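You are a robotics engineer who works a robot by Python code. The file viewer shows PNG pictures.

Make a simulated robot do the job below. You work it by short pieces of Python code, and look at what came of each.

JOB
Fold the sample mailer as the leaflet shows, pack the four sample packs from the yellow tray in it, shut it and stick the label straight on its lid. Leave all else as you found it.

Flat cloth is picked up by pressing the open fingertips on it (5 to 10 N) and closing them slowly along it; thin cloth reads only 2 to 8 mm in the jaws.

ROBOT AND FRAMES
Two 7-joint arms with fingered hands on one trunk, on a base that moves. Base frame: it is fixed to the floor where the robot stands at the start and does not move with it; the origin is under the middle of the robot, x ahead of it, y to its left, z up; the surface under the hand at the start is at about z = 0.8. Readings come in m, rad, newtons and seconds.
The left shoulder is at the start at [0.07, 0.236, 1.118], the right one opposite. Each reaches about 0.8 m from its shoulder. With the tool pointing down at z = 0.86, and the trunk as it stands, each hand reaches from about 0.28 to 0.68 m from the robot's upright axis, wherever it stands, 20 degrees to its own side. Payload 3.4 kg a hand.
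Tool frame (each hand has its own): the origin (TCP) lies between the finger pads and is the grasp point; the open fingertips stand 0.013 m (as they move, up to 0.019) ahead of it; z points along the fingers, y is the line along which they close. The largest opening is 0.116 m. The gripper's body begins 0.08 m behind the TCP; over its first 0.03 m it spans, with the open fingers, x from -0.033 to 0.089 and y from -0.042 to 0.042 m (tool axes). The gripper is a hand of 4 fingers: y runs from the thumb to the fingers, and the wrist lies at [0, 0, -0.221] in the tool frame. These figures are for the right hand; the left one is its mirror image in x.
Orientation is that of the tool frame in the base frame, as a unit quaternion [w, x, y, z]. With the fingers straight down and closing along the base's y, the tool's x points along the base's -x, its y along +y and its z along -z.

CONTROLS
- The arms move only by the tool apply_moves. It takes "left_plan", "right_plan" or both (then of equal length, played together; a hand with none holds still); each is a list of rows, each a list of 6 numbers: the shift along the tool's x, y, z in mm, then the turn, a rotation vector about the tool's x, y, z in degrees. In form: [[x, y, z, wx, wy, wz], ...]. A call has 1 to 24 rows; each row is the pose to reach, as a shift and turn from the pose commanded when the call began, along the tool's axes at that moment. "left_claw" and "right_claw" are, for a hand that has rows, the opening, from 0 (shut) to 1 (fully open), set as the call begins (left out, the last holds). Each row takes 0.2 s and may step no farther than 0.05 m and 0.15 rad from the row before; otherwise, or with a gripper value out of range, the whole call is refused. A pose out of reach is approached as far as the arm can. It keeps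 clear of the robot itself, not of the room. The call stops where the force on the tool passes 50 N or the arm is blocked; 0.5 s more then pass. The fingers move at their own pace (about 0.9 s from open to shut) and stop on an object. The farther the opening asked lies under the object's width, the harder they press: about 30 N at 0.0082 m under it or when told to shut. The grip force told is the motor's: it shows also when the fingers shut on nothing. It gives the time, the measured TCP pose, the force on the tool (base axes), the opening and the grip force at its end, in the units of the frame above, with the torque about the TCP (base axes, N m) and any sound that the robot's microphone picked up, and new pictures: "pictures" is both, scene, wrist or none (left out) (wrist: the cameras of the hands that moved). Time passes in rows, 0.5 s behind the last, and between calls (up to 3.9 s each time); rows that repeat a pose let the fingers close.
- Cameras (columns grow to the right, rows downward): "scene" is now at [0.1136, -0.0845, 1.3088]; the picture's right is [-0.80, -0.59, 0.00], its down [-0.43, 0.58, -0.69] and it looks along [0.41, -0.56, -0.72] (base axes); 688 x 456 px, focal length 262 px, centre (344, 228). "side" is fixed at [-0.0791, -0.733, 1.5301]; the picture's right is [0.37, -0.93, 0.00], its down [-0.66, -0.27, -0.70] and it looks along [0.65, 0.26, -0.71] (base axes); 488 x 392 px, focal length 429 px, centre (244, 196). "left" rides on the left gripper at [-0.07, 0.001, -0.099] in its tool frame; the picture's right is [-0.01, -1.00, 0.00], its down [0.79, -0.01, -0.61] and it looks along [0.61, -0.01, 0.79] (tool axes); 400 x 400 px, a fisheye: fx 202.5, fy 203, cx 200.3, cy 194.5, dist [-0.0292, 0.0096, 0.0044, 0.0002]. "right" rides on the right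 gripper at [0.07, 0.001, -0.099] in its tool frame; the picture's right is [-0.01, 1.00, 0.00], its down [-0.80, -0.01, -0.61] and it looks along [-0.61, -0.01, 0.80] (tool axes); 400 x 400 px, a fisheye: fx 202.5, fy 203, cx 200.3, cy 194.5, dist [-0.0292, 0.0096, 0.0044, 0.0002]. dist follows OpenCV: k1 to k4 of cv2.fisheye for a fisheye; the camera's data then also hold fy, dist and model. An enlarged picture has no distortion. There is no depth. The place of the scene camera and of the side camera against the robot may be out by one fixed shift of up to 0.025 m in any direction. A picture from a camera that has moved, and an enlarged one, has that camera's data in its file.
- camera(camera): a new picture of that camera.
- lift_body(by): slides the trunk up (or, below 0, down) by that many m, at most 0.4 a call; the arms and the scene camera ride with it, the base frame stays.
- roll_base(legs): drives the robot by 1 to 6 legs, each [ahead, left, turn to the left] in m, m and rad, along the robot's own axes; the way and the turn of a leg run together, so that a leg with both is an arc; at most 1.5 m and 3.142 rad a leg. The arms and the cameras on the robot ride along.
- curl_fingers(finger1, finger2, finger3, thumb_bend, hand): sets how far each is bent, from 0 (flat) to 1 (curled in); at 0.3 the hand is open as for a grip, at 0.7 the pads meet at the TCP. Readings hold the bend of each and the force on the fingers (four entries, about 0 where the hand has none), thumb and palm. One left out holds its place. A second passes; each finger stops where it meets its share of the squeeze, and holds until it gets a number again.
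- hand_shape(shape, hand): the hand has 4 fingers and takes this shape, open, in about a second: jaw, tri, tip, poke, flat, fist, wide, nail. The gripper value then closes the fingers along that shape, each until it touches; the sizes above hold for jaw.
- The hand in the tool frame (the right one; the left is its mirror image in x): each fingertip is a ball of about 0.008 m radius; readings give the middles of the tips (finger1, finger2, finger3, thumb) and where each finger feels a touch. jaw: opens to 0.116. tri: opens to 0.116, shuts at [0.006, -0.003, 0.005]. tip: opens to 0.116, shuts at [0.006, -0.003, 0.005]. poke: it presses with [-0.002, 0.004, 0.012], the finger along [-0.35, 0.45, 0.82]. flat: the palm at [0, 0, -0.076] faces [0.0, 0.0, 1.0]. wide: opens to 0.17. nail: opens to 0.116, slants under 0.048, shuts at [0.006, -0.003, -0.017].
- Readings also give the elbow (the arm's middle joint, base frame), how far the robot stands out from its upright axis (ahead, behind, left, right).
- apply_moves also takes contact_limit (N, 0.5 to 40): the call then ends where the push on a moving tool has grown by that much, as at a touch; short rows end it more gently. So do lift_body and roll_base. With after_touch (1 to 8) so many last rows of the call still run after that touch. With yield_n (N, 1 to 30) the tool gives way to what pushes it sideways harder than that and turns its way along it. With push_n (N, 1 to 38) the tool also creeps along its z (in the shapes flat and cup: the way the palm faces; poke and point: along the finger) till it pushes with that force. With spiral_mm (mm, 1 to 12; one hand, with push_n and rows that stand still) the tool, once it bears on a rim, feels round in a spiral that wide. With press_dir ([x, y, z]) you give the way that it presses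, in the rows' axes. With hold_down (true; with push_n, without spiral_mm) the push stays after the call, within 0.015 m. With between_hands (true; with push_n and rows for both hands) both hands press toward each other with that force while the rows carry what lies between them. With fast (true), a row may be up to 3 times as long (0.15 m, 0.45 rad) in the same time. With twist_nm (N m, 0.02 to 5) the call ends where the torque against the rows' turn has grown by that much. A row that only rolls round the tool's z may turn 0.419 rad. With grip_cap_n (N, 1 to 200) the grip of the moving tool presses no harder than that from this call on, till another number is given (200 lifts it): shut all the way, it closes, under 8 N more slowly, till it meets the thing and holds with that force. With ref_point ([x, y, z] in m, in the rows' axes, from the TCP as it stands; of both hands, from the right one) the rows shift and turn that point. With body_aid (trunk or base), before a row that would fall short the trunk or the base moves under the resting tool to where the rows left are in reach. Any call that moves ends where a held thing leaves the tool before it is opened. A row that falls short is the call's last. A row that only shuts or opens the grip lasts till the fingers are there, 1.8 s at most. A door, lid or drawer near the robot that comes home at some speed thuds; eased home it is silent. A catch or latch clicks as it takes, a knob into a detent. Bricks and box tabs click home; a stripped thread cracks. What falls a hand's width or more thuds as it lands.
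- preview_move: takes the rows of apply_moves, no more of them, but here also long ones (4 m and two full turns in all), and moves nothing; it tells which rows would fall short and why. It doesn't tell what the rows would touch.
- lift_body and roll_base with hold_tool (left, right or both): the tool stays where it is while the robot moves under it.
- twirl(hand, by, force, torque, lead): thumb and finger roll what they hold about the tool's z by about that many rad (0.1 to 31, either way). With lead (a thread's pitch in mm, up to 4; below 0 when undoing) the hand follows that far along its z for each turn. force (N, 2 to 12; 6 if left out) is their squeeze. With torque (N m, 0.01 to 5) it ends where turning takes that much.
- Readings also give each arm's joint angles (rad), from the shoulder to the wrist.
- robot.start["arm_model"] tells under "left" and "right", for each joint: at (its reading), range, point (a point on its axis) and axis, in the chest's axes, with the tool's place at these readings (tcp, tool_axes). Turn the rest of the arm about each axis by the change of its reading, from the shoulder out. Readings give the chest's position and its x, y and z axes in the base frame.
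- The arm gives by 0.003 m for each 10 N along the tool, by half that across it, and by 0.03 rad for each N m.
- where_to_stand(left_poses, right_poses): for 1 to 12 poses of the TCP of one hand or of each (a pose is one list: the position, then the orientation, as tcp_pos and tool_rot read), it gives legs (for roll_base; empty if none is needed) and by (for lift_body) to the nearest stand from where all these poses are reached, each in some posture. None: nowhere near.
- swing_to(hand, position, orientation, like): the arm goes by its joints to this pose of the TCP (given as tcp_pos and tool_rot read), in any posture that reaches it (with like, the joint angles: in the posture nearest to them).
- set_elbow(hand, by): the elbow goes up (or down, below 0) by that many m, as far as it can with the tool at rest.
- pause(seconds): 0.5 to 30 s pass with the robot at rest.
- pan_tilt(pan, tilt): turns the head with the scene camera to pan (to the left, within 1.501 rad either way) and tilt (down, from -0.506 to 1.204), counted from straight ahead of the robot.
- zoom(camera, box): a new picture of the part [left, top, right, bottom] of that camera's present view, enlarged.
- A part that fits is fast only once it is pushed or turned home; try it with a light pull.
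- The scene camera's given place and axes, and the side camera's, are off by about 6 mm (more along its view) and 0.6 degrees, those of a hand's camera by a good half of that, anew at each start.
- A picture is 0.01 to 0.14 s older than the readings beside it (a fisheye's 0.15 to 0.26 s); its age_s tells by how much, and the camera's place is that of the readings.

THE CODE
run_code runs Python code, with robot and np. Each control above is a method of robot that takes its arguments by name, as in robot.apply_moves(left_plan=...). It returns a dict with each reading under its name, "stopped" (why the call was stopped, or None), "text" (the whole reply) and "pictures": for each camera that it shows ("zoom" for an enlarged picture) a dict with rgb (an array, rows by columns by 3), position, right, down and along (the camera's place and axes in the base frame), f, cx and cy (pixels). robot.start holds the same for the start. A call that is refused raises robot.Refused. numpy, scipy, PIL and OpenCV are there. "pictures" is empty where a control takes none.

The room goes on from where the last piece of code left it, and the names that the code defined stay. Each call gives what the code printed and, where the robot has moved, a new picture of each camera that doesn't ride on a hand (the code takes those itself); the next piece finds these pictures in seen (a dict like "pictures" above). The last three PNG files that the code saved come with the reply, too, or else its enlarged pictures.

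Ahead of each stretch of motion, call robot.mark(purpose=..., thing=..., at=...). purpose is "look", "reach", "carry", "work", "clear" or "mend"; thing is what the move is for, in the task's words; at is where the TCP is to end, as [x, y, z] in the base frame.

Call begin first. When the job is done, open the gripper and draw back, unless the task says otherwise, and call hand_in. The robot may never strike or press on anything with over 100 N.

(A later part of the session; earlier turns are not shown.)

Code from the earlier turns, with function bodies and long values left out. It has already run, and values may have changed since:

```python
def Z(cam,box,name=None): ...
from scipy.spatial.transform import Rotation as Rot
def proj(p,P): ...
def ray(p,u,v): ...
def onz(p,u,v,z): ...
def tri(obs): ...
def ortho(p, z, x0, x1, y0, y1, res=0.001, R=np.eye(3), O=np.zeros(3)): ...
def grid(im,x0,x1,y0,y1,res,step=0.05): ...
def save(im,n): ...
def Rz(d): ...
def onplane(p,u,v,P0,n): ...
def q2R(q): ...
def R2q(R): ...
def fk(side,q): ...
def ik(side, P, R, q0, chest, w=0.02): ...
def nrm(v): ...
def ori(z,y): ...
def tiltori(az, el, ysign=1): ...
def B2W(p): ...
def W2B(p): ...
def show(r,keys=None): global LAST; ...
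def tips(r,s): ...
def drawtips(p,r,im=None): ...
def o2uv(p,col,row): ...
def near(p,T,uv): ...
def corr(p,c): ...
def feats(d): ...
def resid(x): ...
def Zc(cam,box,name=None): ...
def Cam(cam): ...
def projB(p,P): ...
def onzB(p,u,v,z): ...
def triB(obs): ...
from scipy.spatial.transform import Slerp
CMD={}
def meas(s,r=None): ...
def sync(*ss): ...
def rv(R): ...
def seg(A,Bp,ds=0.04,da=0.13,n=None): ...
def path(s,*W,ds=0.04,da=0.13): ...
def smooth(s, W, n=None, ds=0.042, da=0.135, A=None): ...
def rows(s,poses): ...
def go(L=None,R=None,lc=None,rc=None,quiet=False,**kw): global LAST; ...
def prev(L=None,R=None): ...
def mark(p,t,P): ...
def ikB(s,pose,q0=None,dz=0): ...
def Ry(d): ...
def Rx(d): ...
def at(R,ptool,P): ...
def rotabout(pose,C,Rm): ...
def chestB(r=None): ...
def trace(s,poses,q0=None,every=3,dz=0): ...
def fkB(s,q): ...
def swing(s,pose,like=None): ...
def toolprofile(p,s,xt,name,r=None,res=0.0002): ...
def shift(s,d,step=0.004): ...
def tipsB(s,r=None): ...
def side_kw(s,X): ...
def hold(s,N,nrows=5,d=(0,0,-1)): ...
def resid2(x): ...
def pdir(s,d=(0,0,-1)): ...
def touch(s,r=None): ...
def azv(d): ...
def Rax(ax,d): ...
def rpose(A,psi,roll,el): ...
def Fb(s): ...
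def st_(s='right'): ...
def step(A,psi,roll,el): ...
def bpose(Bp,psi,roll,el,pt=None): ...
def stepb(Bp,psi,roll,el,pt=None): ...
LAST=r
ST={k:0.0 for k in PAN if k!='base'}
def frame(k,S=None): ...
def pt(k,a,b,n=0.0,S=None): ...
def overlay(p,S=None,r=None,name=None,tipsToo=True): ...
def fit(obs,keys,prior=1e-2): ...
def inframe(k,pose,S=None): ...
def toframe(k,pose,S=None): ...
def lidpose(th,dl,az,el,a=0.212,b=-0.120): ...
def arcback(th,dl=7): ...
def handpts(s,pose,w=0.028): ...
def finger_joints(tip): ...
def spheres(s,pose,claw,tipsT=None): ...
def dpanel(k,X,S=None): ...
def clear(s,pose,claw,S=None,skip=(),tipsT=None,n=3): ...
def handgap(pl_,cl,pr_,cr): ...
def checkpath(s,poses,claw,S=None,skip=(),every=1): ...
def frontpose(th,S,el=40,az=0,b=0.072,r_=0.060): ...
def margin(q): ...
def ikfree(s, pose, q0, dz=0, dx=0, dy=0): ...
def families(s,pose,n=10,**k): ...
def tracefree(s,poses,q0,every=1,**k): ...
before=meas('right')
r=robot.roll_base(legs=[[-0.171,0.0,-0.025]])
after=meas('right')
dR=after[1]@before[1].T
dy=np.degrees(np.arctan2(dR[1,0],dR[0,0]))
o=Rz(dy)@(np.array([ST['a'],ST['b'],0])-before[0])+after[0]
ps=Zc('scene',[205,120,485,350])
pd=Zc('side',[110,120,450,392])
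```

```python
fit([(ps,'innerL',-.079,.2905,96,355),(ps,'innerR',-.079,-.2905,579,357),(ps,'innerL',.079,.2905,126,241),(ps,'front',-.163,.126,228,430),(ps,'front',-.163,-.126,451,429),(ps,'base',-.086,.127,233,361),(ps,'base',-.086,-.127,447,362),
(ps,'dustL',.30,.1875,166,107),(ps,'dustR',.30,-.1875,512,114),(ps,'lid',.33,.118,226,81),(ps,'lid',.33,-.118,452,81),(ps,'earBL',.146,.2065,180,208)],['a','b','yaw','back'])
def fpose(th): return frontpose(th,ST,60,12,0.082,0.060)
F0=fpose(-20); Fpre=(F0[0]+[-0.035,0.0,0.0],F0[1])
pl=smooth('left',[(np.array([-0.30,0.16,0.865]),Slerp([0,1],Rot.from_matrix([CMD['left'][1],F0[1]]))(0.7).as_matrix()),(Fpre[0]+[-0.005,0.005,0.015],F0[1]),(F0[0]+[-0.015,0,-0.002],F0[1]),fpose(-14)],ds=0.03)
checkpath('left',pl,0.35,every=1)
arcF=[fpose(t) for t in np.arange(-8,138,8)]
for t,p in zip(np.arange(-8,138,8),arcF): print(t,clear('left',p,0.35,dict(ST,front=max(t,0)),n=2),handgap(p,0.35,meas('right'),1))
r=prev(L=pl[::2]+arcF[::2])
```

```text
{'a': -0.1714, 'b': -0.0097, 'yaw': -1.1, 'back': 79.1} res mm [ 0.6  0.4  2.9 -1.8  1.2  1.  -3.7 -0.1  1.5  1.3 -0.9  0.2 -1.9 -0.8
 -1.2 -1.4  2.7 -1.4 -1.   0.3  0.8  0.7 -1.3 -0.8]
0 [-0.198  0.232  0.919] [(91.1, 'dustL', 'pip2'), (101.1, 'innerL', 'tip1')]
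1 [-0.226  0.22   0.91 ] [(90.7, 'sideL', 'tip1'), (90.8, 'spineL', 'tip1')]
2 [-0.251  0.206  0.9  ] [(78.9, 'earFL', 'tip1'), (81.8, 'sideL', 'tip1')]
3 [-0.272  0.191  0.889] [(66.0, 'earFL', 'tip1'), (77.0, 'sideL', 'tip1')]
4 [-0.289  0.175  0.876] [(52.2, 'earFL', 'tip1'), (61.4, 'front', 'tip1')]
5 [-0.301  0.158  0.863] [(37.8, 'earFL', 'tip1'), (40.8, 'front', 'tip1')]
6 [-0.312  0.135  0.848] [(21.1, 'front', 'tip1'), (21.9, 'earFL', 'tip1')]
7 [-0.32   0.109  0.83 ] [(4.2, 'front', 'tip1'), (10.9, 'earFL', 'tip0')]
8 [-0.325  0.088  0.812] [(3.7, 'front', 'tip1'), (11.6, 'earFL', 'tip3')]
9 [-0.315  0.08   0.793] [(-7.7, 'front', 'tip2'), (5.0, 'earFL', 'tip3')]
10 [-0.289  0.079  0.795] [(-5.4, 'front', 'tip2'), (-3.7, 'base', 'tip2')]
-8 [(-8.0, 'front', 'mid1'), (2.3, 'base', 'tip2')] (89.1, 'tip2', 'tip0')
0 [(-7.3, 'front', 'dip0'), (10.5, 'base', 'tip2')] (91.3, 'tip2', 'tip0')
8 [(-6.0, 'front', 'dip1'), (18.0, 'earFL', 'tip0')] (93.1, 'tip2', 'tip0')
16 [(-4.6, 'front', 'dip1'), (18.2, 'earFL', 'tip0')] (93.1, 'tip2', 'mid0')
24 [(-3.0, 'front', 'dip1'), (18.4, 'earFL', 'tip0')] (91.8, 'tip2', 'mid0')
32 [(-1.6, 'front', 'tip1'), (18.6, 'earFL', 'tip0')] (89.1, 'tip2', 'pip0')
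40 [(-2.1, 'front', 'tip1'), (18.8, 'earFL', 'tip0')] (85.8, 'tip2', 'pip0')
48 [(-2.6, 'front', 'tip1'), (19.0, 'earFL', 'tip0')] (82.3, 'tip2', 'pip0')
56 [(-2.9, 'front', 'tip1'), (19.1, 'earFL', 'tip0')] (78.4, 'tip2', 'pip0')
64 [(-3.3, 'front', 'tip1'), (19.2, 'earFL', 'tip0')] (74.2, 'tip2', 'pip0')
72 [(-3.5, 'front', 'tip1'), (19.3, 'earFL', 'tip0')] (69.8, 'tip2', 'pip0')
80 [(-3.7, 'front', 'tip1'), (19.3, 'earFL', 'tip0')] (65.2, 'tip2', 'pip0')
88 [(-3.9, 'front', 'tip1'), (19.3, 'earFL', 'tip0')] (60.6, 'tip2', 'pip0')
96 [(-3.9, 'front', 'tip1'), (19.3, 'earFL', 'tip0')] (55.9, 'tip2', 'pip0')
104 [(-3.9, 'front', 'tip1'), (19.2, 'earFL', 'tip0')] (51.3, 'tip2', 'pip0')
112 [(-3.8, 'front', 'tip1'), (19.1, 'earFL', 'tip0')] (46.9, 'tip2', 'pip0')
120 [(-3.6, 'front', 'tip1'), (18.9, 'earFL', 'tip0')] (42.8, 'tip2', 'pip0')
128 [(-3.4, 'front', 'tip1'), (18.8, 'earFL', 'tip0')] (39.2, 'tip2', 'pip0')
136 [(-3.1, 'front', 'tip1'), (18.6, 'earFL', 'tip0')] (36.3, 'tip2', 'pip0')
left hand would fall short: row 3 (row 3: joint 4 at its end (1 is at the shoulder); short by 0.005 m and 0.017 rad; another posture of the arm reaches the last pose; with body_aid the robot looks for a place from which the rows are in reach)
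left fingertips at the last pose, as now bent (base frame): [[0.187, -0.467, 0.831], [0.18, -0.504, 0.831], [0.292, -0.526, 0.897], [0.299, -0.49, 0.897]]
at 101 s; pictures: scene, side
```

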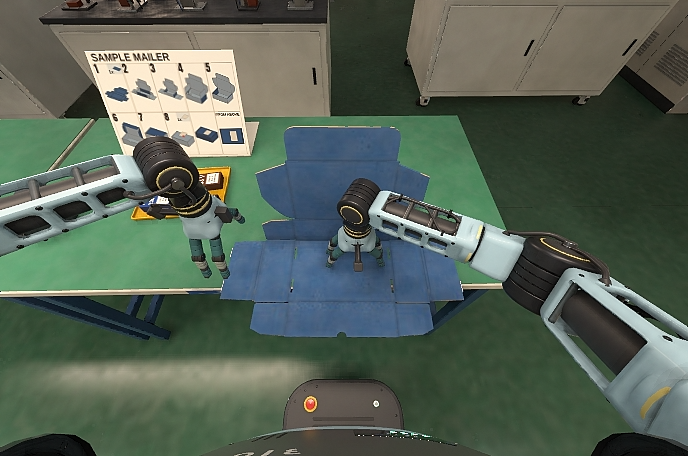

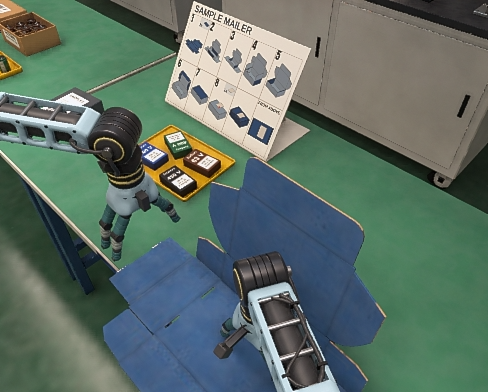

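```python
def fpose(th): return frontpose(th,ST,np.interp(th,[0,60],[49,62]),np.interp(th,[0,60],[16,12]),0.080,np.interp(th,[-10,25],[0.066,0.061]))
F0=fpose(-7)
Rm=Slerp([0,1],Rot.from_matrix([CMD['left'][1],F0[1]]))
pl=smooth('left',[(np.array([-0.275,0.14,0.875]),Rm(0.45).as_matrix()),(F0[0]+[-0.026,0.004,0.030],Rm(0.85).as_matrix()),(F0[0]+[-0.024,0,0.002],F0[1]),F0],ds=0.025)
checkpath('left',pl,0.35,every=1)
tt=np.r_[0,6,12,np.arange(20,141,10)]; arcF=[fpose(t) for t in tt]
print([clear('left',p,0.35,dict(ST,front=max(t,0)),n=1) for t,p in zip(tt,arcF)])
r=prev(L=pl+arcF[::2])
```

```text
0 [-0.185  0.226  0.919] [(77.0, 'dustL', 'pip2'), (92.0, 'earBL', 'tip2')]
1 [-0.203  0.21   0.912] [(91.7, 'dustL', 'pip2'), (93.5, 'sideL', 'tip1')]
2 [-0.22   0.194  0.905] [(84.3, 'sideL', 'tip1'), (84.7, 'earFL', 'tip1')]
3 [-0.237  0.178  0.896] [(74.6, 'earFL', 'tip1'), (75.0, 'sideL', 'tip1')]
4 [-0.254  0.162  0.887] [(64.4, 'earFL', 'tip1'), (68.0, 'front', 'tip1')]
5 [-0.27   0.146  0.878] [(53.9, 'earFL', 'tip1'), (54.2, 'front', 'tip1')]
6 [-0.287  0.128  0.869] [(42.8, 'front', 'tip1'), (44.0, 'earFL', 'tip0')]
7 [-0.306  0.108  0.859] [(31.4, 'front', 'tip1'), (32.5, 'earFL', 'tip0')]
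8 [-0.321  0.091  0.848] [(19.1, 'front', 'tip1'), (26.2, 'earFL', 'tip0')]
9 [-0.327  0.081  0.833] [(5.0, 'front', 'tip1'), (24.1, 'earFL', 'tip0')]
10 [-0.325  0.078  0.808] [(6.8, 'front', 'tip1'), (17.4, 'earFL', 'tip3')]
11 [-0.301  0.078  0.805] [(0.1, 'front', 'mid1'), (15.5, 'earFL', 'tip3')]
[[(-4.7, 'front', 'dip1')], [(-4.1, 'front', 'dip1')], [(-3.4, 'front', 'dip1')], [(-2.4, 'front', 'dip1')], [(-1.9, 'front', 'tip1')], [(-2.4, 'front', 'tip1')], [(-2.8, 'front', 'tip1')], [(-3.1, 'front', 'tip1')], [(-3.5, 'front', 'tip1')], [(-3.7, 'front', 'tip1')], [(-3.9, 'front', 'tip1')], [(-3.9, 'front', 'tip1')], [(-3.8, 'front', 'tip1')], [(-3.6, 'front', 'tip1')], [(-3.3, 'front', 'tip1')], [(-2.9, 'front', 'tip1')]]
every row is in reach
left fingertips at the last pose, as now bent (base frame): [[0.182, -0.466, 0.836], [0.174, -0.504, 0.836], [0.288, -0.527, 0.898], [0.296, -0.49, 0.898]]
at 101 s; pictures: scene, side
```

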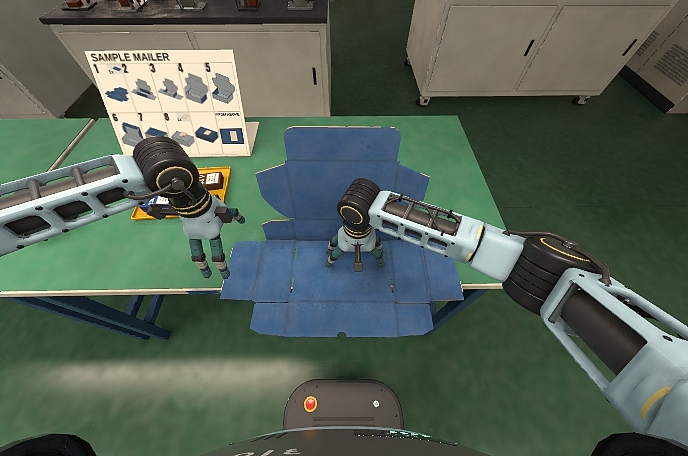

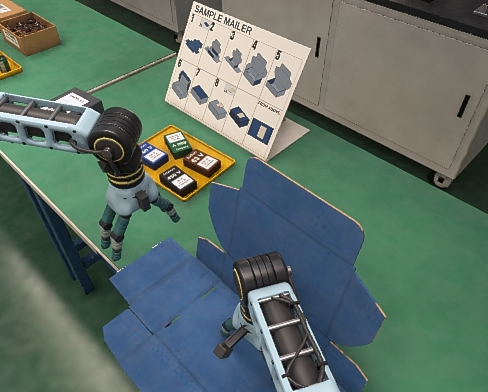

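```python
r=hold('right',24,3)
pl=smooth('left',[(np.array([-0.275,0.14,0.875]),Rm(0.45).as_matrix()),(F0[0]+[-0.030,0.004,0.030],Rm(0.85).as_matrix()),(F0[0]+[-0.026,0,0.000],F0[1]),(F0[0]+[0,0,-0.002],F0[1])],ds=0.022)
mark('reach','mailer front wall',F0[0])
r=go(L=pl,lc=0.35); touch('left')
ps=Zc('scene',[230,250,400,362]); overlay(ps,name='a.png')
p=Zc('left',[60,40,340,320]); overlay(p,name='b.png');
```

```text
t 102.5 stopped None
left P [-0.1685  0.2408  0.9261] z [ 0.  0. -1.] y [-1.    0.04 -0.  ] F [ 0.2 -0.4  0. ] w 0.1157 g 0.1 ff [0.0, 0.1, 0.0, 0.1, 0.0, 0.1]
right P [-0.145  -0.0427  0.8131] z [ 0.01  0.   -1.  ] y [0. 1. 0.] F [-1.  -2.7 23.4] w 0.1142 g 0.1 ff [6.8, 5.1, 5.2, 0.1, 6.2, 0.0]
  > right joints allow a turn about the tool's z of: [4.014, -2.618]
OFF left [-0.0016 -0.003   0.0026] [-0.002 -0.004  0.003]
t 106.0 stopped None
left P [-0.3024  0.0747  0.806 ] z [ 0.64  0.17 -0.75] y [-0.73 -0.2  -0.66] F [-1.   0.5  0.2] w 0.0403 g 0.1 ff [0.0, 0.8, 0.0, 0.0, 0.1, 0.0]
right P [-0.145  -0.043   0.8133] z [ 0.01 -0.   -1.  ] y [ 0.  1. -0.] F [-1.1 -2.3 23.6] w 0.1153 g 0.0 ff [6.8, 4.0, 5.5, 0.0, 7.0, 0.0]
  > left joints allow a turn about the tool's z of: [5.934, -0.349]
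left 1 rel tool [  0.1   3.9 -27.4] rel B [-20.2  -5.4  18.1] abs [-0.3352  0.0454  0.8014] N 0.8
at 106 s; pictures: scene, side, a.png, b.png
```

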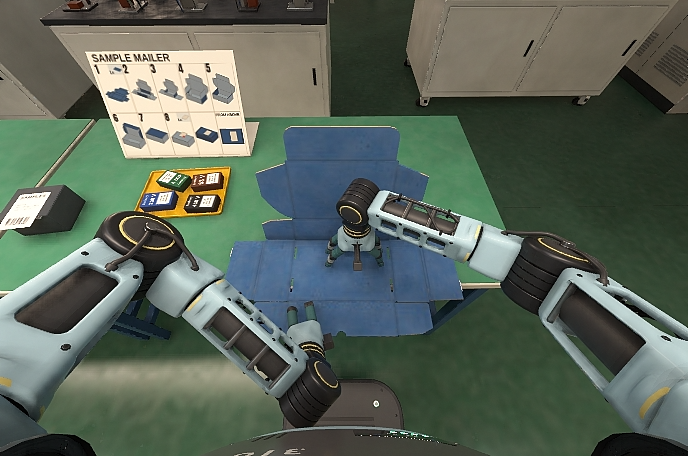

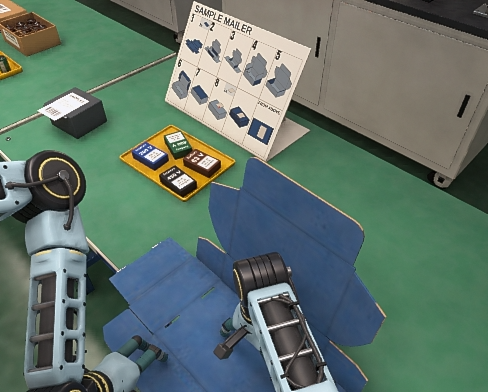

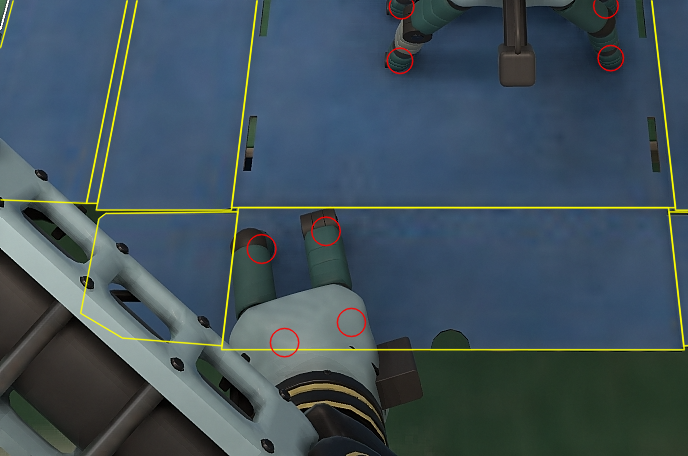

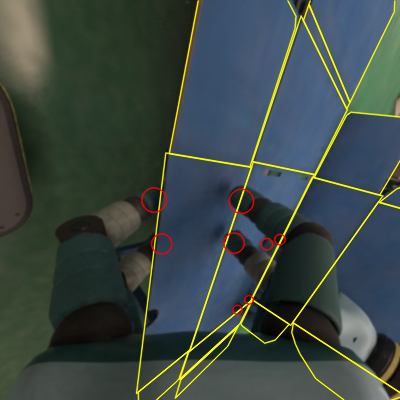

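```python
arcF=[fpose(t) for t in np.r_[0,6,13,np.arange(21,133,9.4),136]]
mark('work','mailer front wall (fold it up)',arcF[-1][0])
r=go(L=arcF); touch('left')
ST['front']=136
p=Zc('left',[40,20,360,340]); overlay(p,name='a.png')
r=go(L=[fpose(t) for t in (128,116,102,88,74)],quiet=True); touch('left')
ST['front']=88
ps=Zc('scene',[230,200,460,352]); overlay(ps,name='b.png')
pd=Zc('side',[60,220,300,392]); overlay(pd,name='c.png');
```

```text
OFF left [-0.0039 -0.0027  0.0029] [ 0.003 -0.008 -0.006]
t 109.8 stopped None
left P [-0.1989  0.0727  0.8703] z [ 0.46  0.08 -0.88] y [-0.87 -0.16 -0.47] F [-6.   1.3  3.1] w 0.0398 g 0.1 ff [0.0, 5.7, 0.0, 0.0, 0.1, 0.0]
right P [-0.1439 -0.0419  0.8138] z [ 0.01 -0.   -1.  ] y [ 0.01  1.   -0.  ] F [ 0.2 -1.1 24.2] w 0.1158 g 0.1 ff [5.5, 5.4, 3.9, 0.0, 8.9, 0.0]
  > left joints allow a turn about the tool's z of: [5.585, -1.396]
left 1 rel tool [ 5.3  0.9 10.1] rel B [ 4.8 -4.5 -9.3] abs [-0.212   0.046   0.8461] N 5.7
left no touch
at 111 s; pictures: scene, side, a.png, b.png, c.png
```

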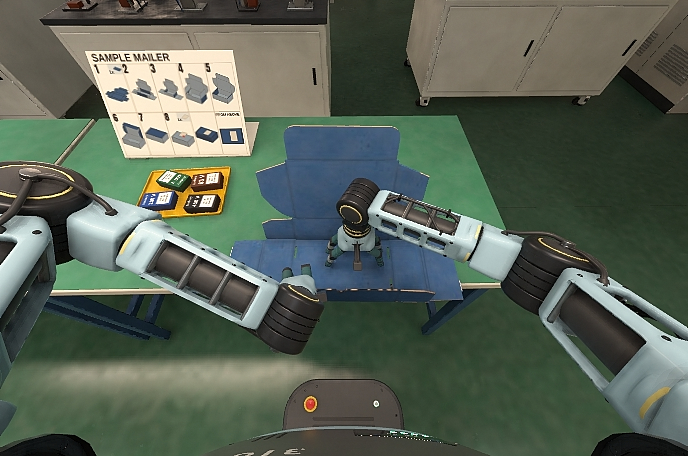

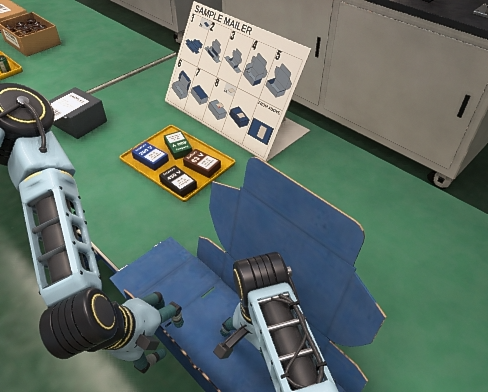

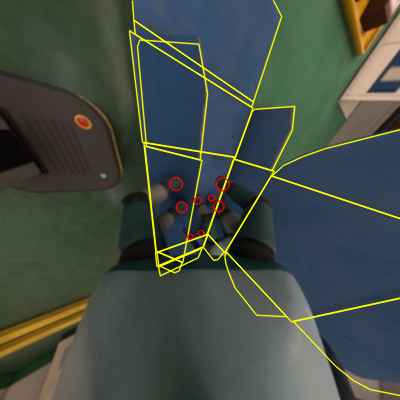

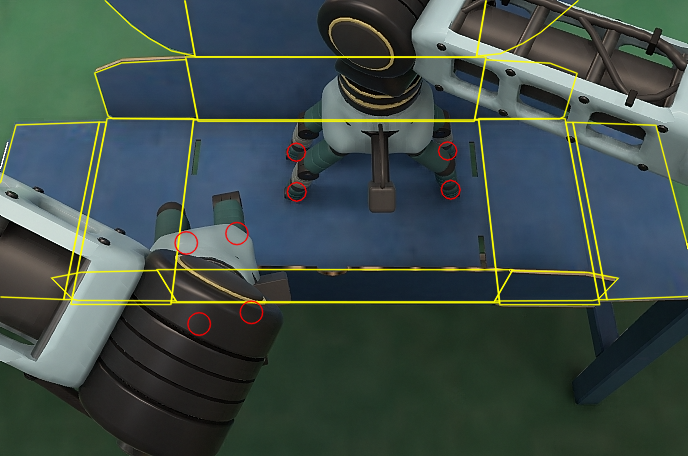

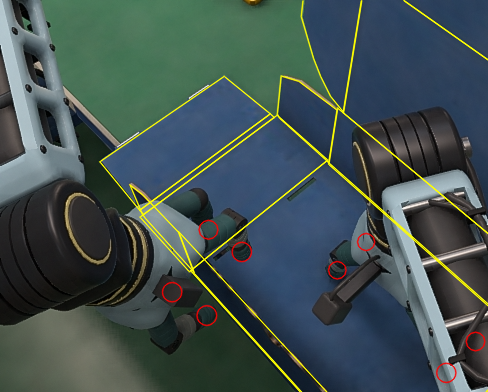

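```python
def touchpose(s,k,S,R,ptool,a,b,claw,depth=0.0,only=None,tipsT=None):
    # hand pose with the tool point on the outer (-n) side of panel k, just touching
    Rk,t=frame(k,S); n=Rk[:,2]; pose=at(R,ptool,pt(k,a,b,-0.03,S))
    nm,X,r_=spheres(s,pose,claw,tipsT); idx=[i for i,q in enumerate(nm) if (only is None or q in only)]
    for it in range(40):
        d=(dpanel(k,X[idx]+n*0.0,S)-r_[idx]).min()
        if d<1e-5: break
        X=X+n*d; pose=(pose[0]+n*d,R)
    return (pose[0]+n*depth,R)
def earpath(s,k,R,ths,r_=0.058,h=0.042,claw=0.03):
    g=1 if k[-1]=='L' else -1; fb=1 if k[3]=='B' else -1
    # the pushing fingers are the ones on the ear's outer side
    xs=np.sign((R.T@np.array([fb,0,0]))[0]); gg=1 if s=='right' else -1
    only=['tip0','tip3'] if xs*gg>0 else ['tip1','tip2']
    out=[]
    for th in ths:
        S=dict(ST); S[k]=th
        out.append(touchpose(s,k,S,R,[xs*0.019,0,0.005],fb*(0.0845+h),g*(0.126+r_),claw,only=only))
    return out
REL=Rz(ST['yaw'])@tiltori(-90,38,-1)
ths=np.r_[np.arange(0,130,12),132]
eF=earpath('left','earFL',REL,ths); eB=earpath('left','earBL',REL,ths)
for t,p,q in zip(ths,eF,eB):
    S1=dict(ST,earFL=t); S2=dict(ST,earFL=85,earBL=t)
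    print(t,np.round(p[0],3),clear('left',p,0.03,S1,n=2),'|',np.round(q[0],3),clear('left',q,0.03,S2,n=3),handgap(q,0.03,meas('right'),1),handgap(p,0.03,meas('right'),1))
for q,el in families('left',eF[0])[:4]: print('  ',np.round(q,2),round(margin(q),2),np.round(el,2))
print(LAST['left_joint angles'])
```

```text
0 [-0.245  0.18   0.846] [(-0.0, 'earFL', 'dip0'), (23.1, 'innerL', 'pip2')] | [-0.084  0.177  0.843] [(-2.3, 'earBL', 'dip1'), (20.7, 'innerL', 'pip3'), (21.6, 'dustL', 'pip1')] (132.9, 'tip0', 'tip1') (146.8, 'tip1', 'tip0')
12 [-0.234  0.18   0.846] [(0.0, 'earFL', 'tip0'), (23.5, 'innerL', 'pip2')] | [-0.095  0.178  0.845] [(-1.4, 'earBL', 'dip1'), (22.8, 'innerL', 'pip3'), (24.0, 'dustL', 'pip1')] (133.7, 'tip0', 'tip1') (143.7, 'tip1', 'tip0')
24 [-0.222  0.179  0.846] [(0.0, 'earFL', 'tip0'), (23.9, 'innerL', 'pip2')] | [-0.106  0.177  0.847] [(-0.5, 'earBL', 'dip1'), (24.9, 'innerL', 'pip2'), (26.2, 'sideL', 'tip2')] (133.3, 'tip0', 'tip1') (139.4, 'tip1', 'tip0')
36 [-0.212  0.176  0.847] [(-0.0, 'earFL', 'tip0'), (24.3, 'innerL', 'pip2')] | [-0.117  0.175  0.85 ] [(-0.0, 'earBL', 'tip1'), (27.0, 'innerL', 'pip2'), (28.3, 'sideL', 'tip2')] (131.3, 'tip0', 'mid1') (133.8, 'tip1', 'tip0')
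48 [-0.201  0.17   0.847] [(0.0, 'earFL', 'tip0'), (24.6, 'innerL', 'pip2')] | [-0.127  0.169  0.852] [(-0.1, 'earBL', 'tip3'), (29.0, 'innerL', 'pip2'), (30.2, 'spineL', 'mid2')] (126.2, 'tip1', 'mid1') (126.8, 'tip1', 'dip0')
60 [-0.192  0.162  0.848] [(-0.0, 'earFL', 'tip0'), (25.0, 'innerL', 'pip2')] | [-0.137  0.162  0.853] [(-0.0, 'earBL', 'tip1'), (25.4, 'earFL', 'tip0'), (30.7, 'innerL', 'pip2')] (118.3, 'tip1', 'mid1') (118.3, 'tip1', 'mid0')
72 [-0.185  0.153  0.848] [(0.0, 'earFL', 'tip0'), (25.2, 'spineL', 'pip2')] | [-0.144  0.153  0.855] [(0.0, 'earBL', 'tip1'), (13.3, 'earFL', 'tip0'), (32.2, 'spineL', 'pip2')] (109.1, 'tip1', 'mid1') (108.4, 'tip1', 'mid0')
84 [-0.18   0.142  0.848] [(-0.0, 'earFL', 'tip0'), (25.4, 'sideL', 'pip2')] | [-0.15   0.141  0.856] [(0.0, 'earBL', 'tip1'), (0.8, 'earFL', 'tip0'), (33.3, 'sideL', 'pip2')] (98.5, 'tip1', 'pip1') (97.4, 'tip1', 'mid0')
96 [-0.177  0.13   0.848] [(0.0, 'earFL', 'tip0'), (25.5, 'sideL', 'pip2')] | [-0.154  0.129  0.856] [(-4.9, 'earFL', 'tip0'), (0.0, 'earBL', 'tip1'), (33.9, 'sideL', 'pip2')] (86.5, 'tip1', 'pip1') (85.4, 'tip1', 'mid0')
108 [-0.176  0.117  0.848] [(-0.0, 'earFL', 'tip0'), (25.5, 'sideL', 'pip2')] | [-0.154  0.116  0.857] [(-4.3, 'earFL', 'tip3'), (0.0, 'earBL', 'tip1'), (34.0, 'sideL', 'pip2')] (73.6, 'tip1', 'pip1') (72.7, 'tip1', 'mid0')
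120 [-0.179  0.104  0.848] [(0.0, 'earFL', 'tip0'), (25.5, 'sideL', 'pip2')] | [-0.152  0.103  0.856] [(-4.2, 'earFL', 'dip3'), (-0.0, 'earBL', 'tip1'), (33.0, 'dustL', 'box')] (60.4, 'tip1', 'pip1') (60.0, 'tip1', 'mid0')
132 [-0.184  0.092  0.848] [(-0.0, 'earFL', 'tip0'), (25.3, 'sideL', 'pip2')] | [-0.147  0.091  0.855] [(-0.7, 'earFL', 'mid3'), (-0.0, 'earBL', 'tip1'), (24.5, 'dustL', 'box')] (47.6, 'tip1', 'pip1') (48.1, 'tip1', 'mid0')
   [ 0.32  1.24 -0.95  1.82 -0.99  0.84  1.48] 0.7 [-0.47  0.48  1.13]
   [ 0.85  1.29 -1.57  1.82 -0.77  0.73  1.35] 0.7 [-0.45  0.48  1.17]
   [ 0.58  1.28 -1.26  1.82  2.26 -0.78 -1.72] 0.6 [-0.46  0.48  1.15]
[1.401, 0.478, -2.086, 2.306, -2.508, 1.545, 2.229]
at 111 s; pictures: none, as the robot has not moved
```

```python
ST['front']=89
ths=np.r_[np.arange(0,130,12),134]
eF=earpath('left','earFL',REL,ths); eB=earpath('left','earBL',REL,ths)
P,R=CMD['left']; Rm=Slerp([0,1],Rot.from_matrix([R,REL]))
E0=(eF[0][0]+[-0.009,0,0],REL)
pl=smooth('left',[(P+[0,0.005,0.028],Rm(0.08).as_matrix()),(np.array([-0.262,0.17,0.915]),Rm(0.55).as_matrix()),(E0[0]+[0,0.05,0.035],Rm(0.95).as_matrix()),(E0[0]+[0,0.04,0.012],REL)],da=0.14)
print(len(pl)); checkpath('left',pl,[0.35,0.3,0.2]+[0.03]*30,every=2)
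r=prev(L=pl+[E0]+eF[::3]); trace('left',pl+eF,every=5)
```

```text
14
0 [-0.258  0.081  0.901] [(11.7, 'front', 'tip1'), (26.5, 'earFL', 'tip3')]
2 [-0.259  0.1    0.909] [(16.5, 'front', 'tip1'), (19.4, 'earFL', 'tip3')]
4 [-0.261  0.13   0.913] [(20.8, 'earFL', 'tip3'), (23.7, 'front', 'tip1')]
6 [-0.262  0.161  0.915] [(24.5, 'earFL', 'tip3'), (34.3, 'front', 'tip1')]
8 [-0.261  0.187  0.913] [(30.6, 'earFL', 'tip2'), (54.2, 'front', 'tip1')]
10 [-0.256  0.214  0.903] [(33.7, 'earFL', 'tip2'), (77.4, 'front', 'tip1')]
12 [-0.253  0.229  0.885] [(29.4, 'earFL', 'tip1'), (64.7, 'innerL', 'tip2')]
13 [-0.253  0.22   0.858] [(12.7, 'earFL', 'tip1'), (35.3, 'innerL', 'pip2')]
every row is in reach
left fingertips at the last pose, as now bent (base frame): [[0.245, -0.48, 0.867], [0.281, -0.494, 0.867], [0.294, -0.463, 0.822], [0.26, -0.448, 0.822]]
0 [-0.258  0.081  0.901] [ 1.45  0.59 -1.99  2.36 -2.37  1.49  2.21] 0.0 0.0 elb [-0.29  0.36  1.19]
5 [-0.261  0.146  0.914] [ 1.44  1.19 -1.87  2.38 -1.93  1.06  2.02] 0.0 0.0 elb [-0.4   0.47  1.21]
10 [-0.256  0.214  0.903] [ 1.35  1.49 -1.87  2.09 -1.15  0.85  1.52] 0.0 0.0 elb [-0.48  0.5   1.21]
15 [-0.233  0.18   0.846] [ 1.15  1.25 -1.91  1.77 -0.62  0.7   1.26] 0.0 0.0 elb [-0.43  0.48  1.18]
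20 [-0.184  0.153  0.847] [ 1.18  1.08 -1.88  1.63 -0.6   0.72  1.33] 0.0 0.0 elb [-0.39  0.46  1.17]
25 [-0.185  0.09   0.847] [ 1.21  0.96 -1.92  1.68 -0.65  0.58  1.46] 0.0 0.0 elb [-0.36  0.44  1.16]
at 111 s; pictures: scene, side
```

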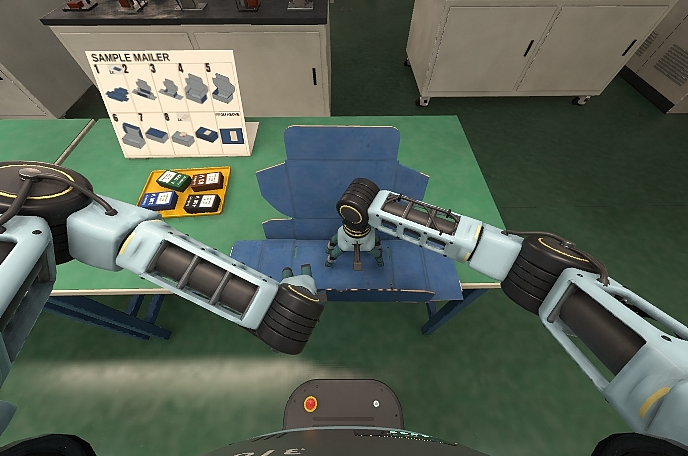

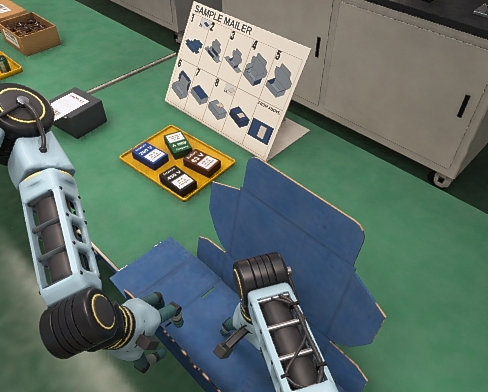

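```python
mark('reach','mailer front-left ear',eF[0][0])
r=go(L=pl[:11])
ps=Zc('scene',[215,200,475,372]); overlay(ps,name='a.png')
p=Zc('left',[20,0,380,360]); overlay(p,name='b.png')
pd=Zc('side',[60,190,310,392]); overlay(pd,name='c.png');
```

```text
t 115.1 stopped None
left P [-0.2586  0.2121  0.9033] z [-0.03 -0.61 -0.79] y [-0.32 -0.75  0.58] F [ 0.2  0.1 -0.6] w 0.0398 g 0.1 ff [0.0, 0.0, 0.1, 0.0, 0.0, 0.0]
right P [-0.1437 -0.0416  0.8137] z [ 0.01 -0.   -1.  ] y [ 0.  1. -0.] F [-0.5 -2.6 24.2] w 0.1156 g 0.0 ff [7.4, 4.9, 4.4, 0.1, 7.8, 0.0]
  > left joints allow a turn about the tool's z of: [4.538, -1.396]
at 115 s; pictures: scene, side, a.png, b.png, c.png
```

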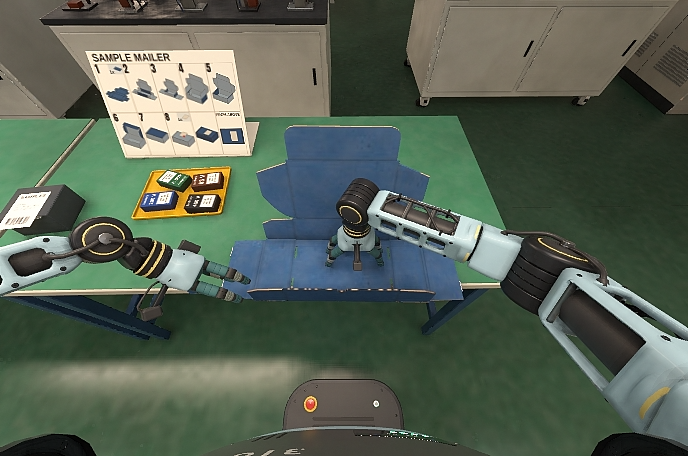

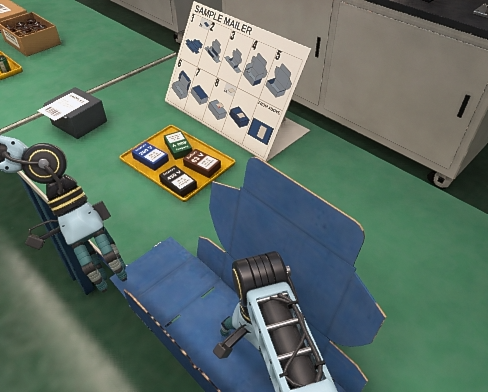

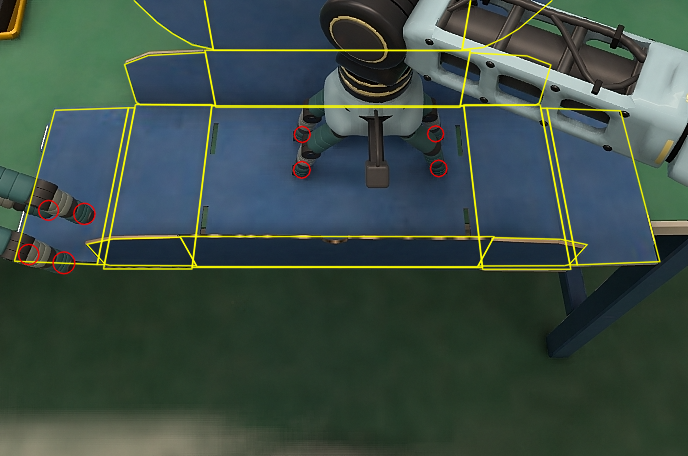

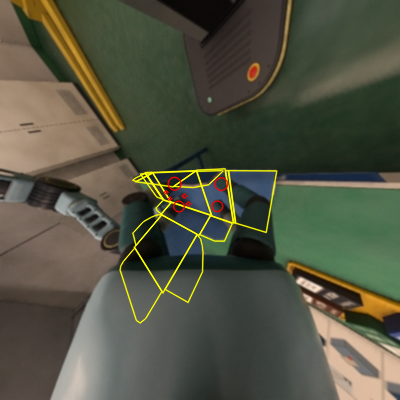

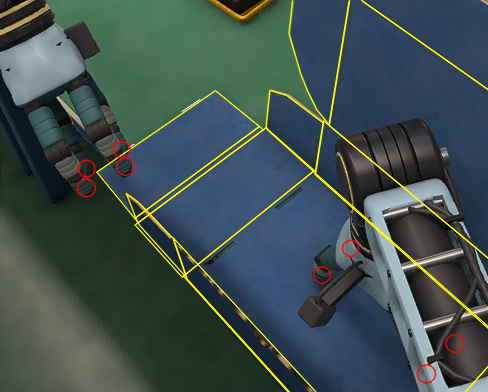

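```python
r=go(L=pl[11:]+[(E0[0]+[0,0.018,0.004],REL),E0],lc=0.03,quiet=True); print(LAST['left_finger forces'])
mark('work','mailer front-left ear (fold it in)',eF[-1][0])
r=go(L=eF); touch('left')
ST['earFL']=134
ps=Zc('scene',[235,205,385,305]); overlay(ps,name='a.png')
EB0=(eB[0][0]+[0.009,0,0.002],REL)
back=smooth('left',[(eF[-1][0]+[0.010,0.035,0],REL),(eF[-1][0]+[0.025,0.085,0.002],REL),(EB0[0]+[-0.03,0.052,0.002],REL),(EB0[0]+[0,0.045,0],REL)],ds=0.025)
mark('reach','mailer back-left ear',eB[0][0])
r=go(L=back,quiet=True)
ST['earFL']=86
ps=Zc('scene',[215,195,385,308]); overlay(ps,name='b.png')
pd=Zc('side',[100,210,280,355]); overlay(pd,name='c.png');
```

```text
[0.0, 0.1, 0.0, 0.0, 0.0, 0.0]
t 119.7 stopped None
left P [-0.1847  0.0895  0.8482] z [-0.02 -0.79 -0.62] y [-0.01 -0.62  0.79] F [0.4 1.9 0.2] w 0.0034 g 0.0 ff [1.2, 0.0, 0.0, 0.1, 0.0, 0.0]
right P [-0.1438 -0.0415  0.814 ] z [ 0. -0. -1.] y [ 0.01  1.   -0.  ] F [-1.  -1.  24.4] w 0.1154 g 0.0 ff [5.8, 6.3, 2.4, 0.0, 10.6, 0.1]
  > left joints allow a turn about the tool's z of: [4.712, -2.094]
left 0 rel tool [-3.8 -0.1  9.8] rel B [-4.  -7.6 -6.1] abs [-0.2077  0.0718  0.8483] N 1.2
at 122 s; pictures: scene, side, a.png, b.png, c.png
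```

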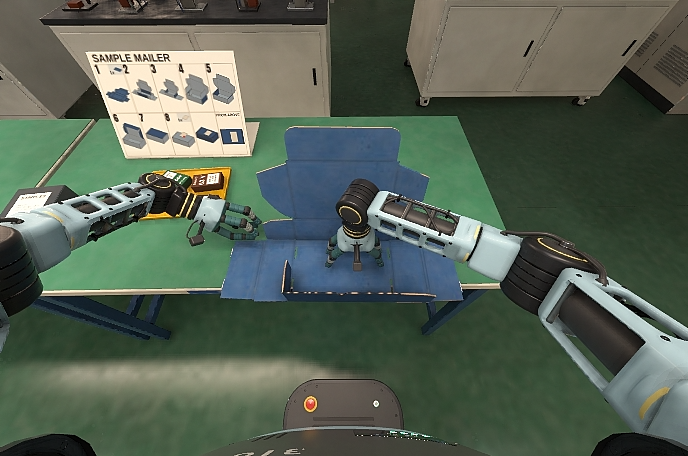

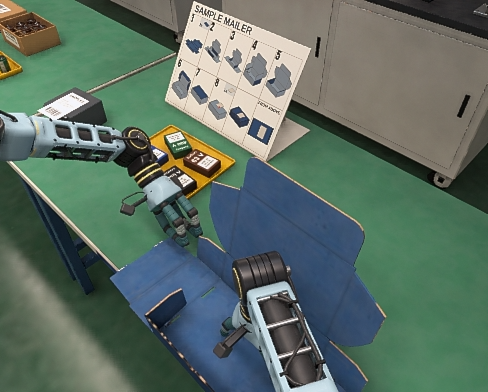

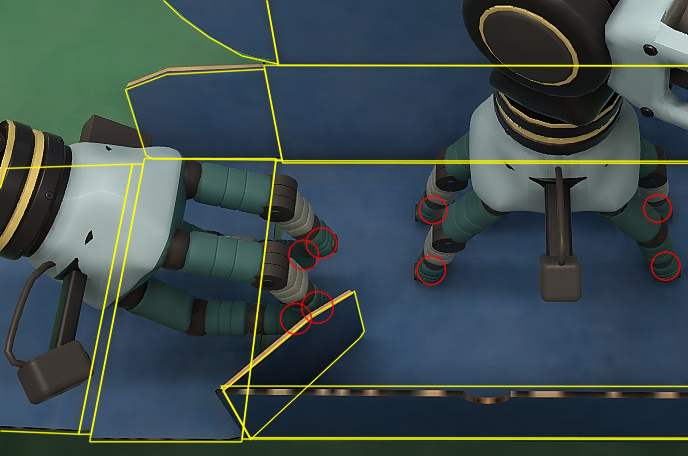

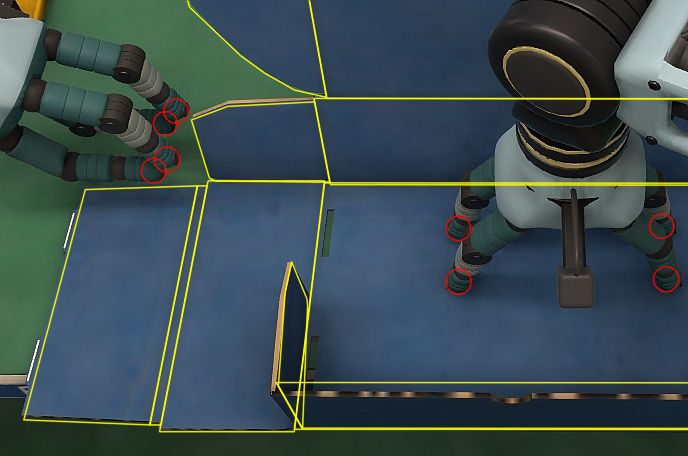

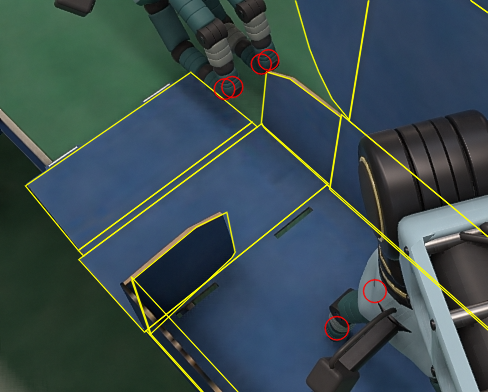

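```python
ST['front']=84.5; ST['earFL']=85
ths=np.r_[np.arange(0,130,12),136]
eB=earpath('left','earBL',REL,ths)
mark('work','mailer back-left ear (fold it in)',eB[-1][0])
r=go(L=[(EB0[0]+[0,0.02,0],REL),EB0]+eB); touch('left')
ST['earBL']=136
ps=Zc('scene',[235,205,385,305]); overlay(ps,name='a.png')
# way out and over to the holding pose
RHL=Rz(ST['yaw'])@tiltori(0,90,1)
HL=at(RHL,[0,0,0.005],pt('base',0.008,0.078)+[0,0,0.009+0.005])
Rm=Slerp([0,1],Rot.from_matrix([REL,RHL]))
ST['earBL']=85
W=[(eB[-1][0]+[-0.006,0.03,0.004],REL),(eB[-1][0]+[-0.012,0.06,0.03],Rm(0.1).as_matrix()),(np.array([-0.165,0.13,0.925]),Rm(0.45).as_matrix()),(np.array([-0.165,0.085,0.915]),Rm(0.85).as_matrix()),(HL[0]+[0,0,0.045],RHL),HL]
pl=smooth('left',W,ds=0.03,da=0.14); print(len(pl))
for i,p in enumerate(pl): print(i,np.round(p[0],3),clear('left',p,0.03 if i<9 else 0.55,n=2),handgap(p,0.03 if i<9 else 0.55,meas('right'),1))
r=prev(L=pl)
```

```text
OFF left [-0.0023 -0.0034  0.0019] [0.005 0.002 0.001]
t 125.3 stopped None
left P [-0.147   0.0834  0.8565] z [-0.02 -0.79 -0.61] y [-0.01 -0.61  0.79] F [0.1 0.6 0.5] w 0.0038 g 0.2 ff [0.0, 1.0, 0.0, 0.0, 0.1, 0.1]
right P [-0.1442 -0.0391  0.8129] z [ 0.01 -0.   -1.  ] y [ 0.  1. -0.] F [ 0.6 -0.2 23.7] w 0.1153 g 0.1 ff [6.5, 4.5, 4.9, 0.0, 7.9, 0.1]
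  > left joints allow a turn about the tool's z of: [4.712, -2.094]
left 1 rel tool [ 3.8  0.2 10.1] rel B [ 3.6 -8.2 -6. ] abs [-0.1243  0.0642  0.8571] N 1.0
16
0 [-0.15   0.115  0.858] [(-5.7, 'earBL', 'tip2'), (0.7, 'earFL', 'tip3')] (69.0, 'tip1', 'pip1')
1 [-0.155  0.141  0.875] [(-2.2, 'earBL', 'tip1'), (5.6, 'earFL', 'tip0')] (96.5, 'tip1', 'pip1')
2 [-0.158  0.146  0.891] [(10.3, 'earBL', 'tip1'), (19.8, 'earFL', 'tip0')] (104.8, 'tip1', 'pip1')
3 [-0.161  0.144  0.903] [(15.6, 'earBL', 'tip2'), (27.6, 'earFL', 'tip0')] (106.0, 'tip1', 'pip0')
4 [-0.163  0.141  0.914] [(21.3, 'earBL', 'tip2'), (34.0, 'earFL', 'tip3')] (105.9, 'tip1', 'pip0')
5 [-0.164  0.136  0.922] [(27.3, 'earBL', 'tip2'), (38.2, 'earFL', 'tip3')] (104.5, 'tip1', 'palm')
6 [-0.165  0.131  0.925] [(30.6, 'earBL', 'tip2'), (39.7, 'earFL', 'tip0')] (97.6, 'pip1', 'wrist')
7 [-0.165  0.125  0.925] [(31.8, 'earBL', 'tip2'), (38.2, 'earFL', 'tip0')] (91.2, 'tip1', 'palm')
8 [-0.165  0.117  0.924] [(32.2, 'earBL', 'tip3'), (36.4, 'earFL', 'tip0')] (82.7, 'tip1', 'palm')
9 [-0.165  0.108  0.922] [(19.8, 'earBL', 'tip3'), (33.5, 'dustL', 'pip2')] (65.3, 'tip1', 'palm')
10 [-0.165  0.098  0.92 ] [(14.1, 'earBL', 'tip3'), (33.5, 'dustL', 'pip2')] (48.8, 'box', 'wrist')
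11 [-0.165  0.089  0.917] [(12.6, 'earBL', 'tip3'), (34.5, 'lid', 'pip2')] (32.0, 'box', 'wrist')
12 [-0.164  0.079  0.907] [(13.0, 'earBL', 'tip3'), (29.5, 'earFL', 'tip0')] (16.6, 'box', 'wrist')
13 [-0.162  0.069  0.878] [(20.6, 'earBL', 'dip3'), (25.1, 'earFL', 'tip0')] (12.0, 'box', 'wrist')
14 [-0.162  0.068  0.849] [(21.4, 'earBL', 'pip3'), (22.9, 'earFL', 'pip0')] (4.2, 'wrist', 'wrist')
15 [-0.162  0.068  0.82 ] [(4.5, 'base', 'tip0'), (6.5, 'table', 'tip0')] (-1.5, 'wrist', 'wrist')
every row is in reach
left fingertips at the last pose, as now bent (base frame): [[0.264, -0.496, 0.817], [0.248, -0.531, 0.816], [0.267, -0.539, 0.816], [0.282, -0.505, 0.816]]
at 125 s; pictures: scene, side, a.png
```

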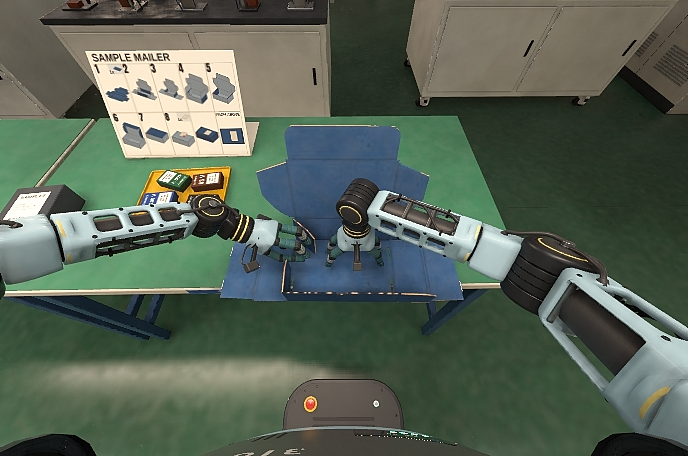

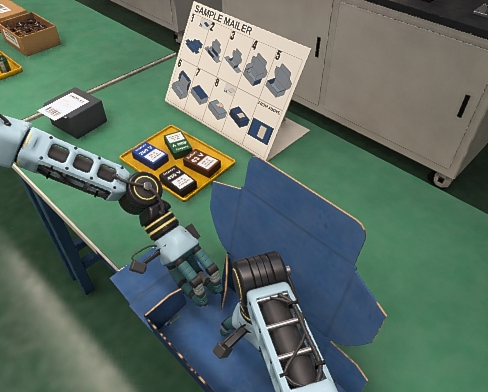

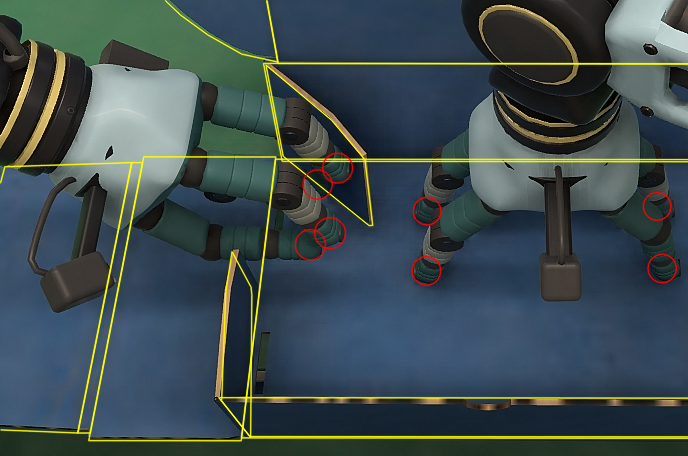

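```python
RER=Rz(ST['yaw'])@tiltori(90,38,-1)
ths=np.r_[np.arange(0,130,12),136]
eBR=earpath('right','earBR',RER,ths); eFR=earpath('right','earFR',RER,ths)
EBR0=(eBR[0][0]+[0.009,0,0.002],RER)
P,R=meas('right'); CMD['right']=(P-[0,0,0.004],R); Rr_=Slerp([0,1],Rot.from_matrix([R,RER]))
Wr=[(P+[-0.005,-0.01,0.05],R),(np.array([-0.16,-0.14,0.89]),Rr_(0.3).as_matrix()),(np.array([-0.135,-0.235,0.875]),Rr_(0.85).as_matrix()),(EBR0[0]+[0,-0.046,0.002],RER)]
pr=smooth('right',Wr,n=len(pl))
for i,(p,q) in enumerate(zip(pl,pr)): print(i,np.round(q[0],3),clear('right',q,1 if i<9 else 0.5 if i<11 else 0.03,n=2),handgap(p,0.03 if i<9 else 0.55,q,1 if i<9 else 0.03))
r=prev(L=pl,R=pr)
for t,p,q in list(zip(ths,eBR,eFR))[::2]:
    print(t,clear('right',p,0.03,dict(ST,earBR=t),n=3),clear('right',q,0.03,dict(ST,earBR=85,earFR=t),n=2),handgap(HL,0.55,p,0.03))
```

```text
0 [-0.146 -0.041  0.836] [(20.5, 'base', 'tip0'), (22.5, 'table', 'tip0')] (68.2, 'tip1', 'dip1')
1 [-0.148 -0.046  0.857] [(28.9, 'lid', 'box'), (40.1, 'back', 'tip2')] (96.2, 'tip1', 'tip1')
2 [-0.151 -0.056  0.869] [(33.3, 'lid', 'box'), (44.1, 'back', 'tip2')] (108.8, 'tip1', 'tip1')
3 [-0.154 -0.076  0.878] [(37.8, 'lid', 'box'), (48.0, 'earBR', 'tip2')] (124.7, 'tip1', 'tip1')
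4 [-0.157 -0.103  0.885] [(41.6, 'lid', 'box'), (42.8, 'dustR', 'box')] (145.6, 'tip1', 'tip1')
5 [-0.16  -0.128  0.889] [(39.5, 'dustR', 'box'), (47.2, 'lid', 'box')] (165.2, 'tip1', 'tip1')
6 [-0.16  -0.148  0.89 ] [(34.9, 'dustR', 'box'), (52.4, 'earBR', 'tip2')] (178.8, 'tip1', 'tip1')
7 [-0.159 -0.165  0.889] [(29.4, 'dustR', 'box'), (49.6, 'innerR', 'tip3')] (189.8, 'tip1', 'tip0')
8 [-0.157 -0.182  0.888] [(32.2, 'dustR', 'box'), (43.9, 'innerR', 'tip3')] (199.4, 'tip1', 'tip0')
9 [-0.153 -0.198  0.886] [(43.3, 'dustR', 'box'), (46.0, 'earBR', 'tip2')] (236.4, 'tip1', 'pip0')
10 [-0.149 -0.212  0.883] [(44.1, 'dustR', 'pip1'), (44.9, 'earBR', 'tip2')] (247.9, 'tip1', 'pip0')
11 [-0.144 -0.224  0.88 ] [(38.1, 'earBR', 'tip2'), (45.5, 'dustR', 'pip1')] (258.3, 'tip1', 'pip0')
12 [-0.137 -0.233  0.876] [(33.7, 'earBR', 'tip1'), (47.5, 'dustR', 'pip1')] (253.5, 'box', 'pip0')
13 [-0.127 -0.239  0.871] [(24.0, 'earBR', 'tip1'), (48.4, 'dustR', 'pip1')] (241.9, 'box', 'pip0')
14 [-0.107 -0.243  0.86 ] [(8.0, 'earBR', 'tip1'), (39.0, 'innerR', 'tip3')] (245.3, 'box', 'pip0')
15 [-0.082 -0.245  0.847] [(15.8, 'earBR', 'tip1'), (24.7, 'innerR', 'pip3')] (249.3, 'box', 'tip0')
every row is in reach
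left fingertips at the last pose, as now bent (base frame): [[0.264, -0.496, 0.817], [0.248, -0.531, 0.816], [0.267, -0.539, 0.816], [0.282, -0.505, 0.816]]
right fingertips at the last pose, as now bent (base frame): [[0.22, -0.793, 0.891], [0.255, -0.809, 0.891], [0.223, -0.883, 0.787], [0.188, -0.867, 0.786]]
0 [(-2.3, 'earBR', 'dip1'), (20.7, 'innerR', 'pip3'), (22.0, 'sideR', 'tip3')] [(-0.9, 'earFR', 'dip0'), (22.3, 'innerR', 'pip2')] (204.6, 'box', 'tip0')
24 [(-0.5, 'earBR', 'dip1'), (24.9, 'dustR', 'pip1'), (24.9, 'innerR', 'pip2')] [(0.0, 'earFR', 'tip0'), (24.4, 'innerR', 'pip2')] (199.3, 'box', 'tip0')
48 [(-0.1, 'earBR', 'tip3'), (29.0, 'innerR', 'pip2'), (30.2, 'spineR', 'mid2')] [(-0.0, 'earFR', 'tip0'), (26.5, 'innerR', 'pip2')] (187.7, 'box', 'tip0')
72 [(-0.0, 'earBR', 'tip1'), (32.2, 'spineR', 'pip2'), (32.3, 'sideR', 'pip3')] [(0.0, 'earFR', 'tip0'), (14.2, 'earBR', 'tip1')] (169.9, 'box', 'tip0')
96 [(0.0, 'earBR', 'tip1'), (33.9, 'sideR', 'pip2'), (35.9, 'table', 'pip2')] [(-3.4, 'earBR', 'tip1'), (0.0, 'earFR', 'tip0')] (147.0, 'box', 'tip0')
120 [(0.0, 'earBR', 'tip1'), (26.2, 'dustR', 'box'), (33.5, 'sideR', 'pip2')] [(-4.6, 'earBR', 'dip2'), (0.0, 'earFR', 'tip0')] (122.1, 'box', 'tip0')
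at 125 s; pictures: scene, side
```

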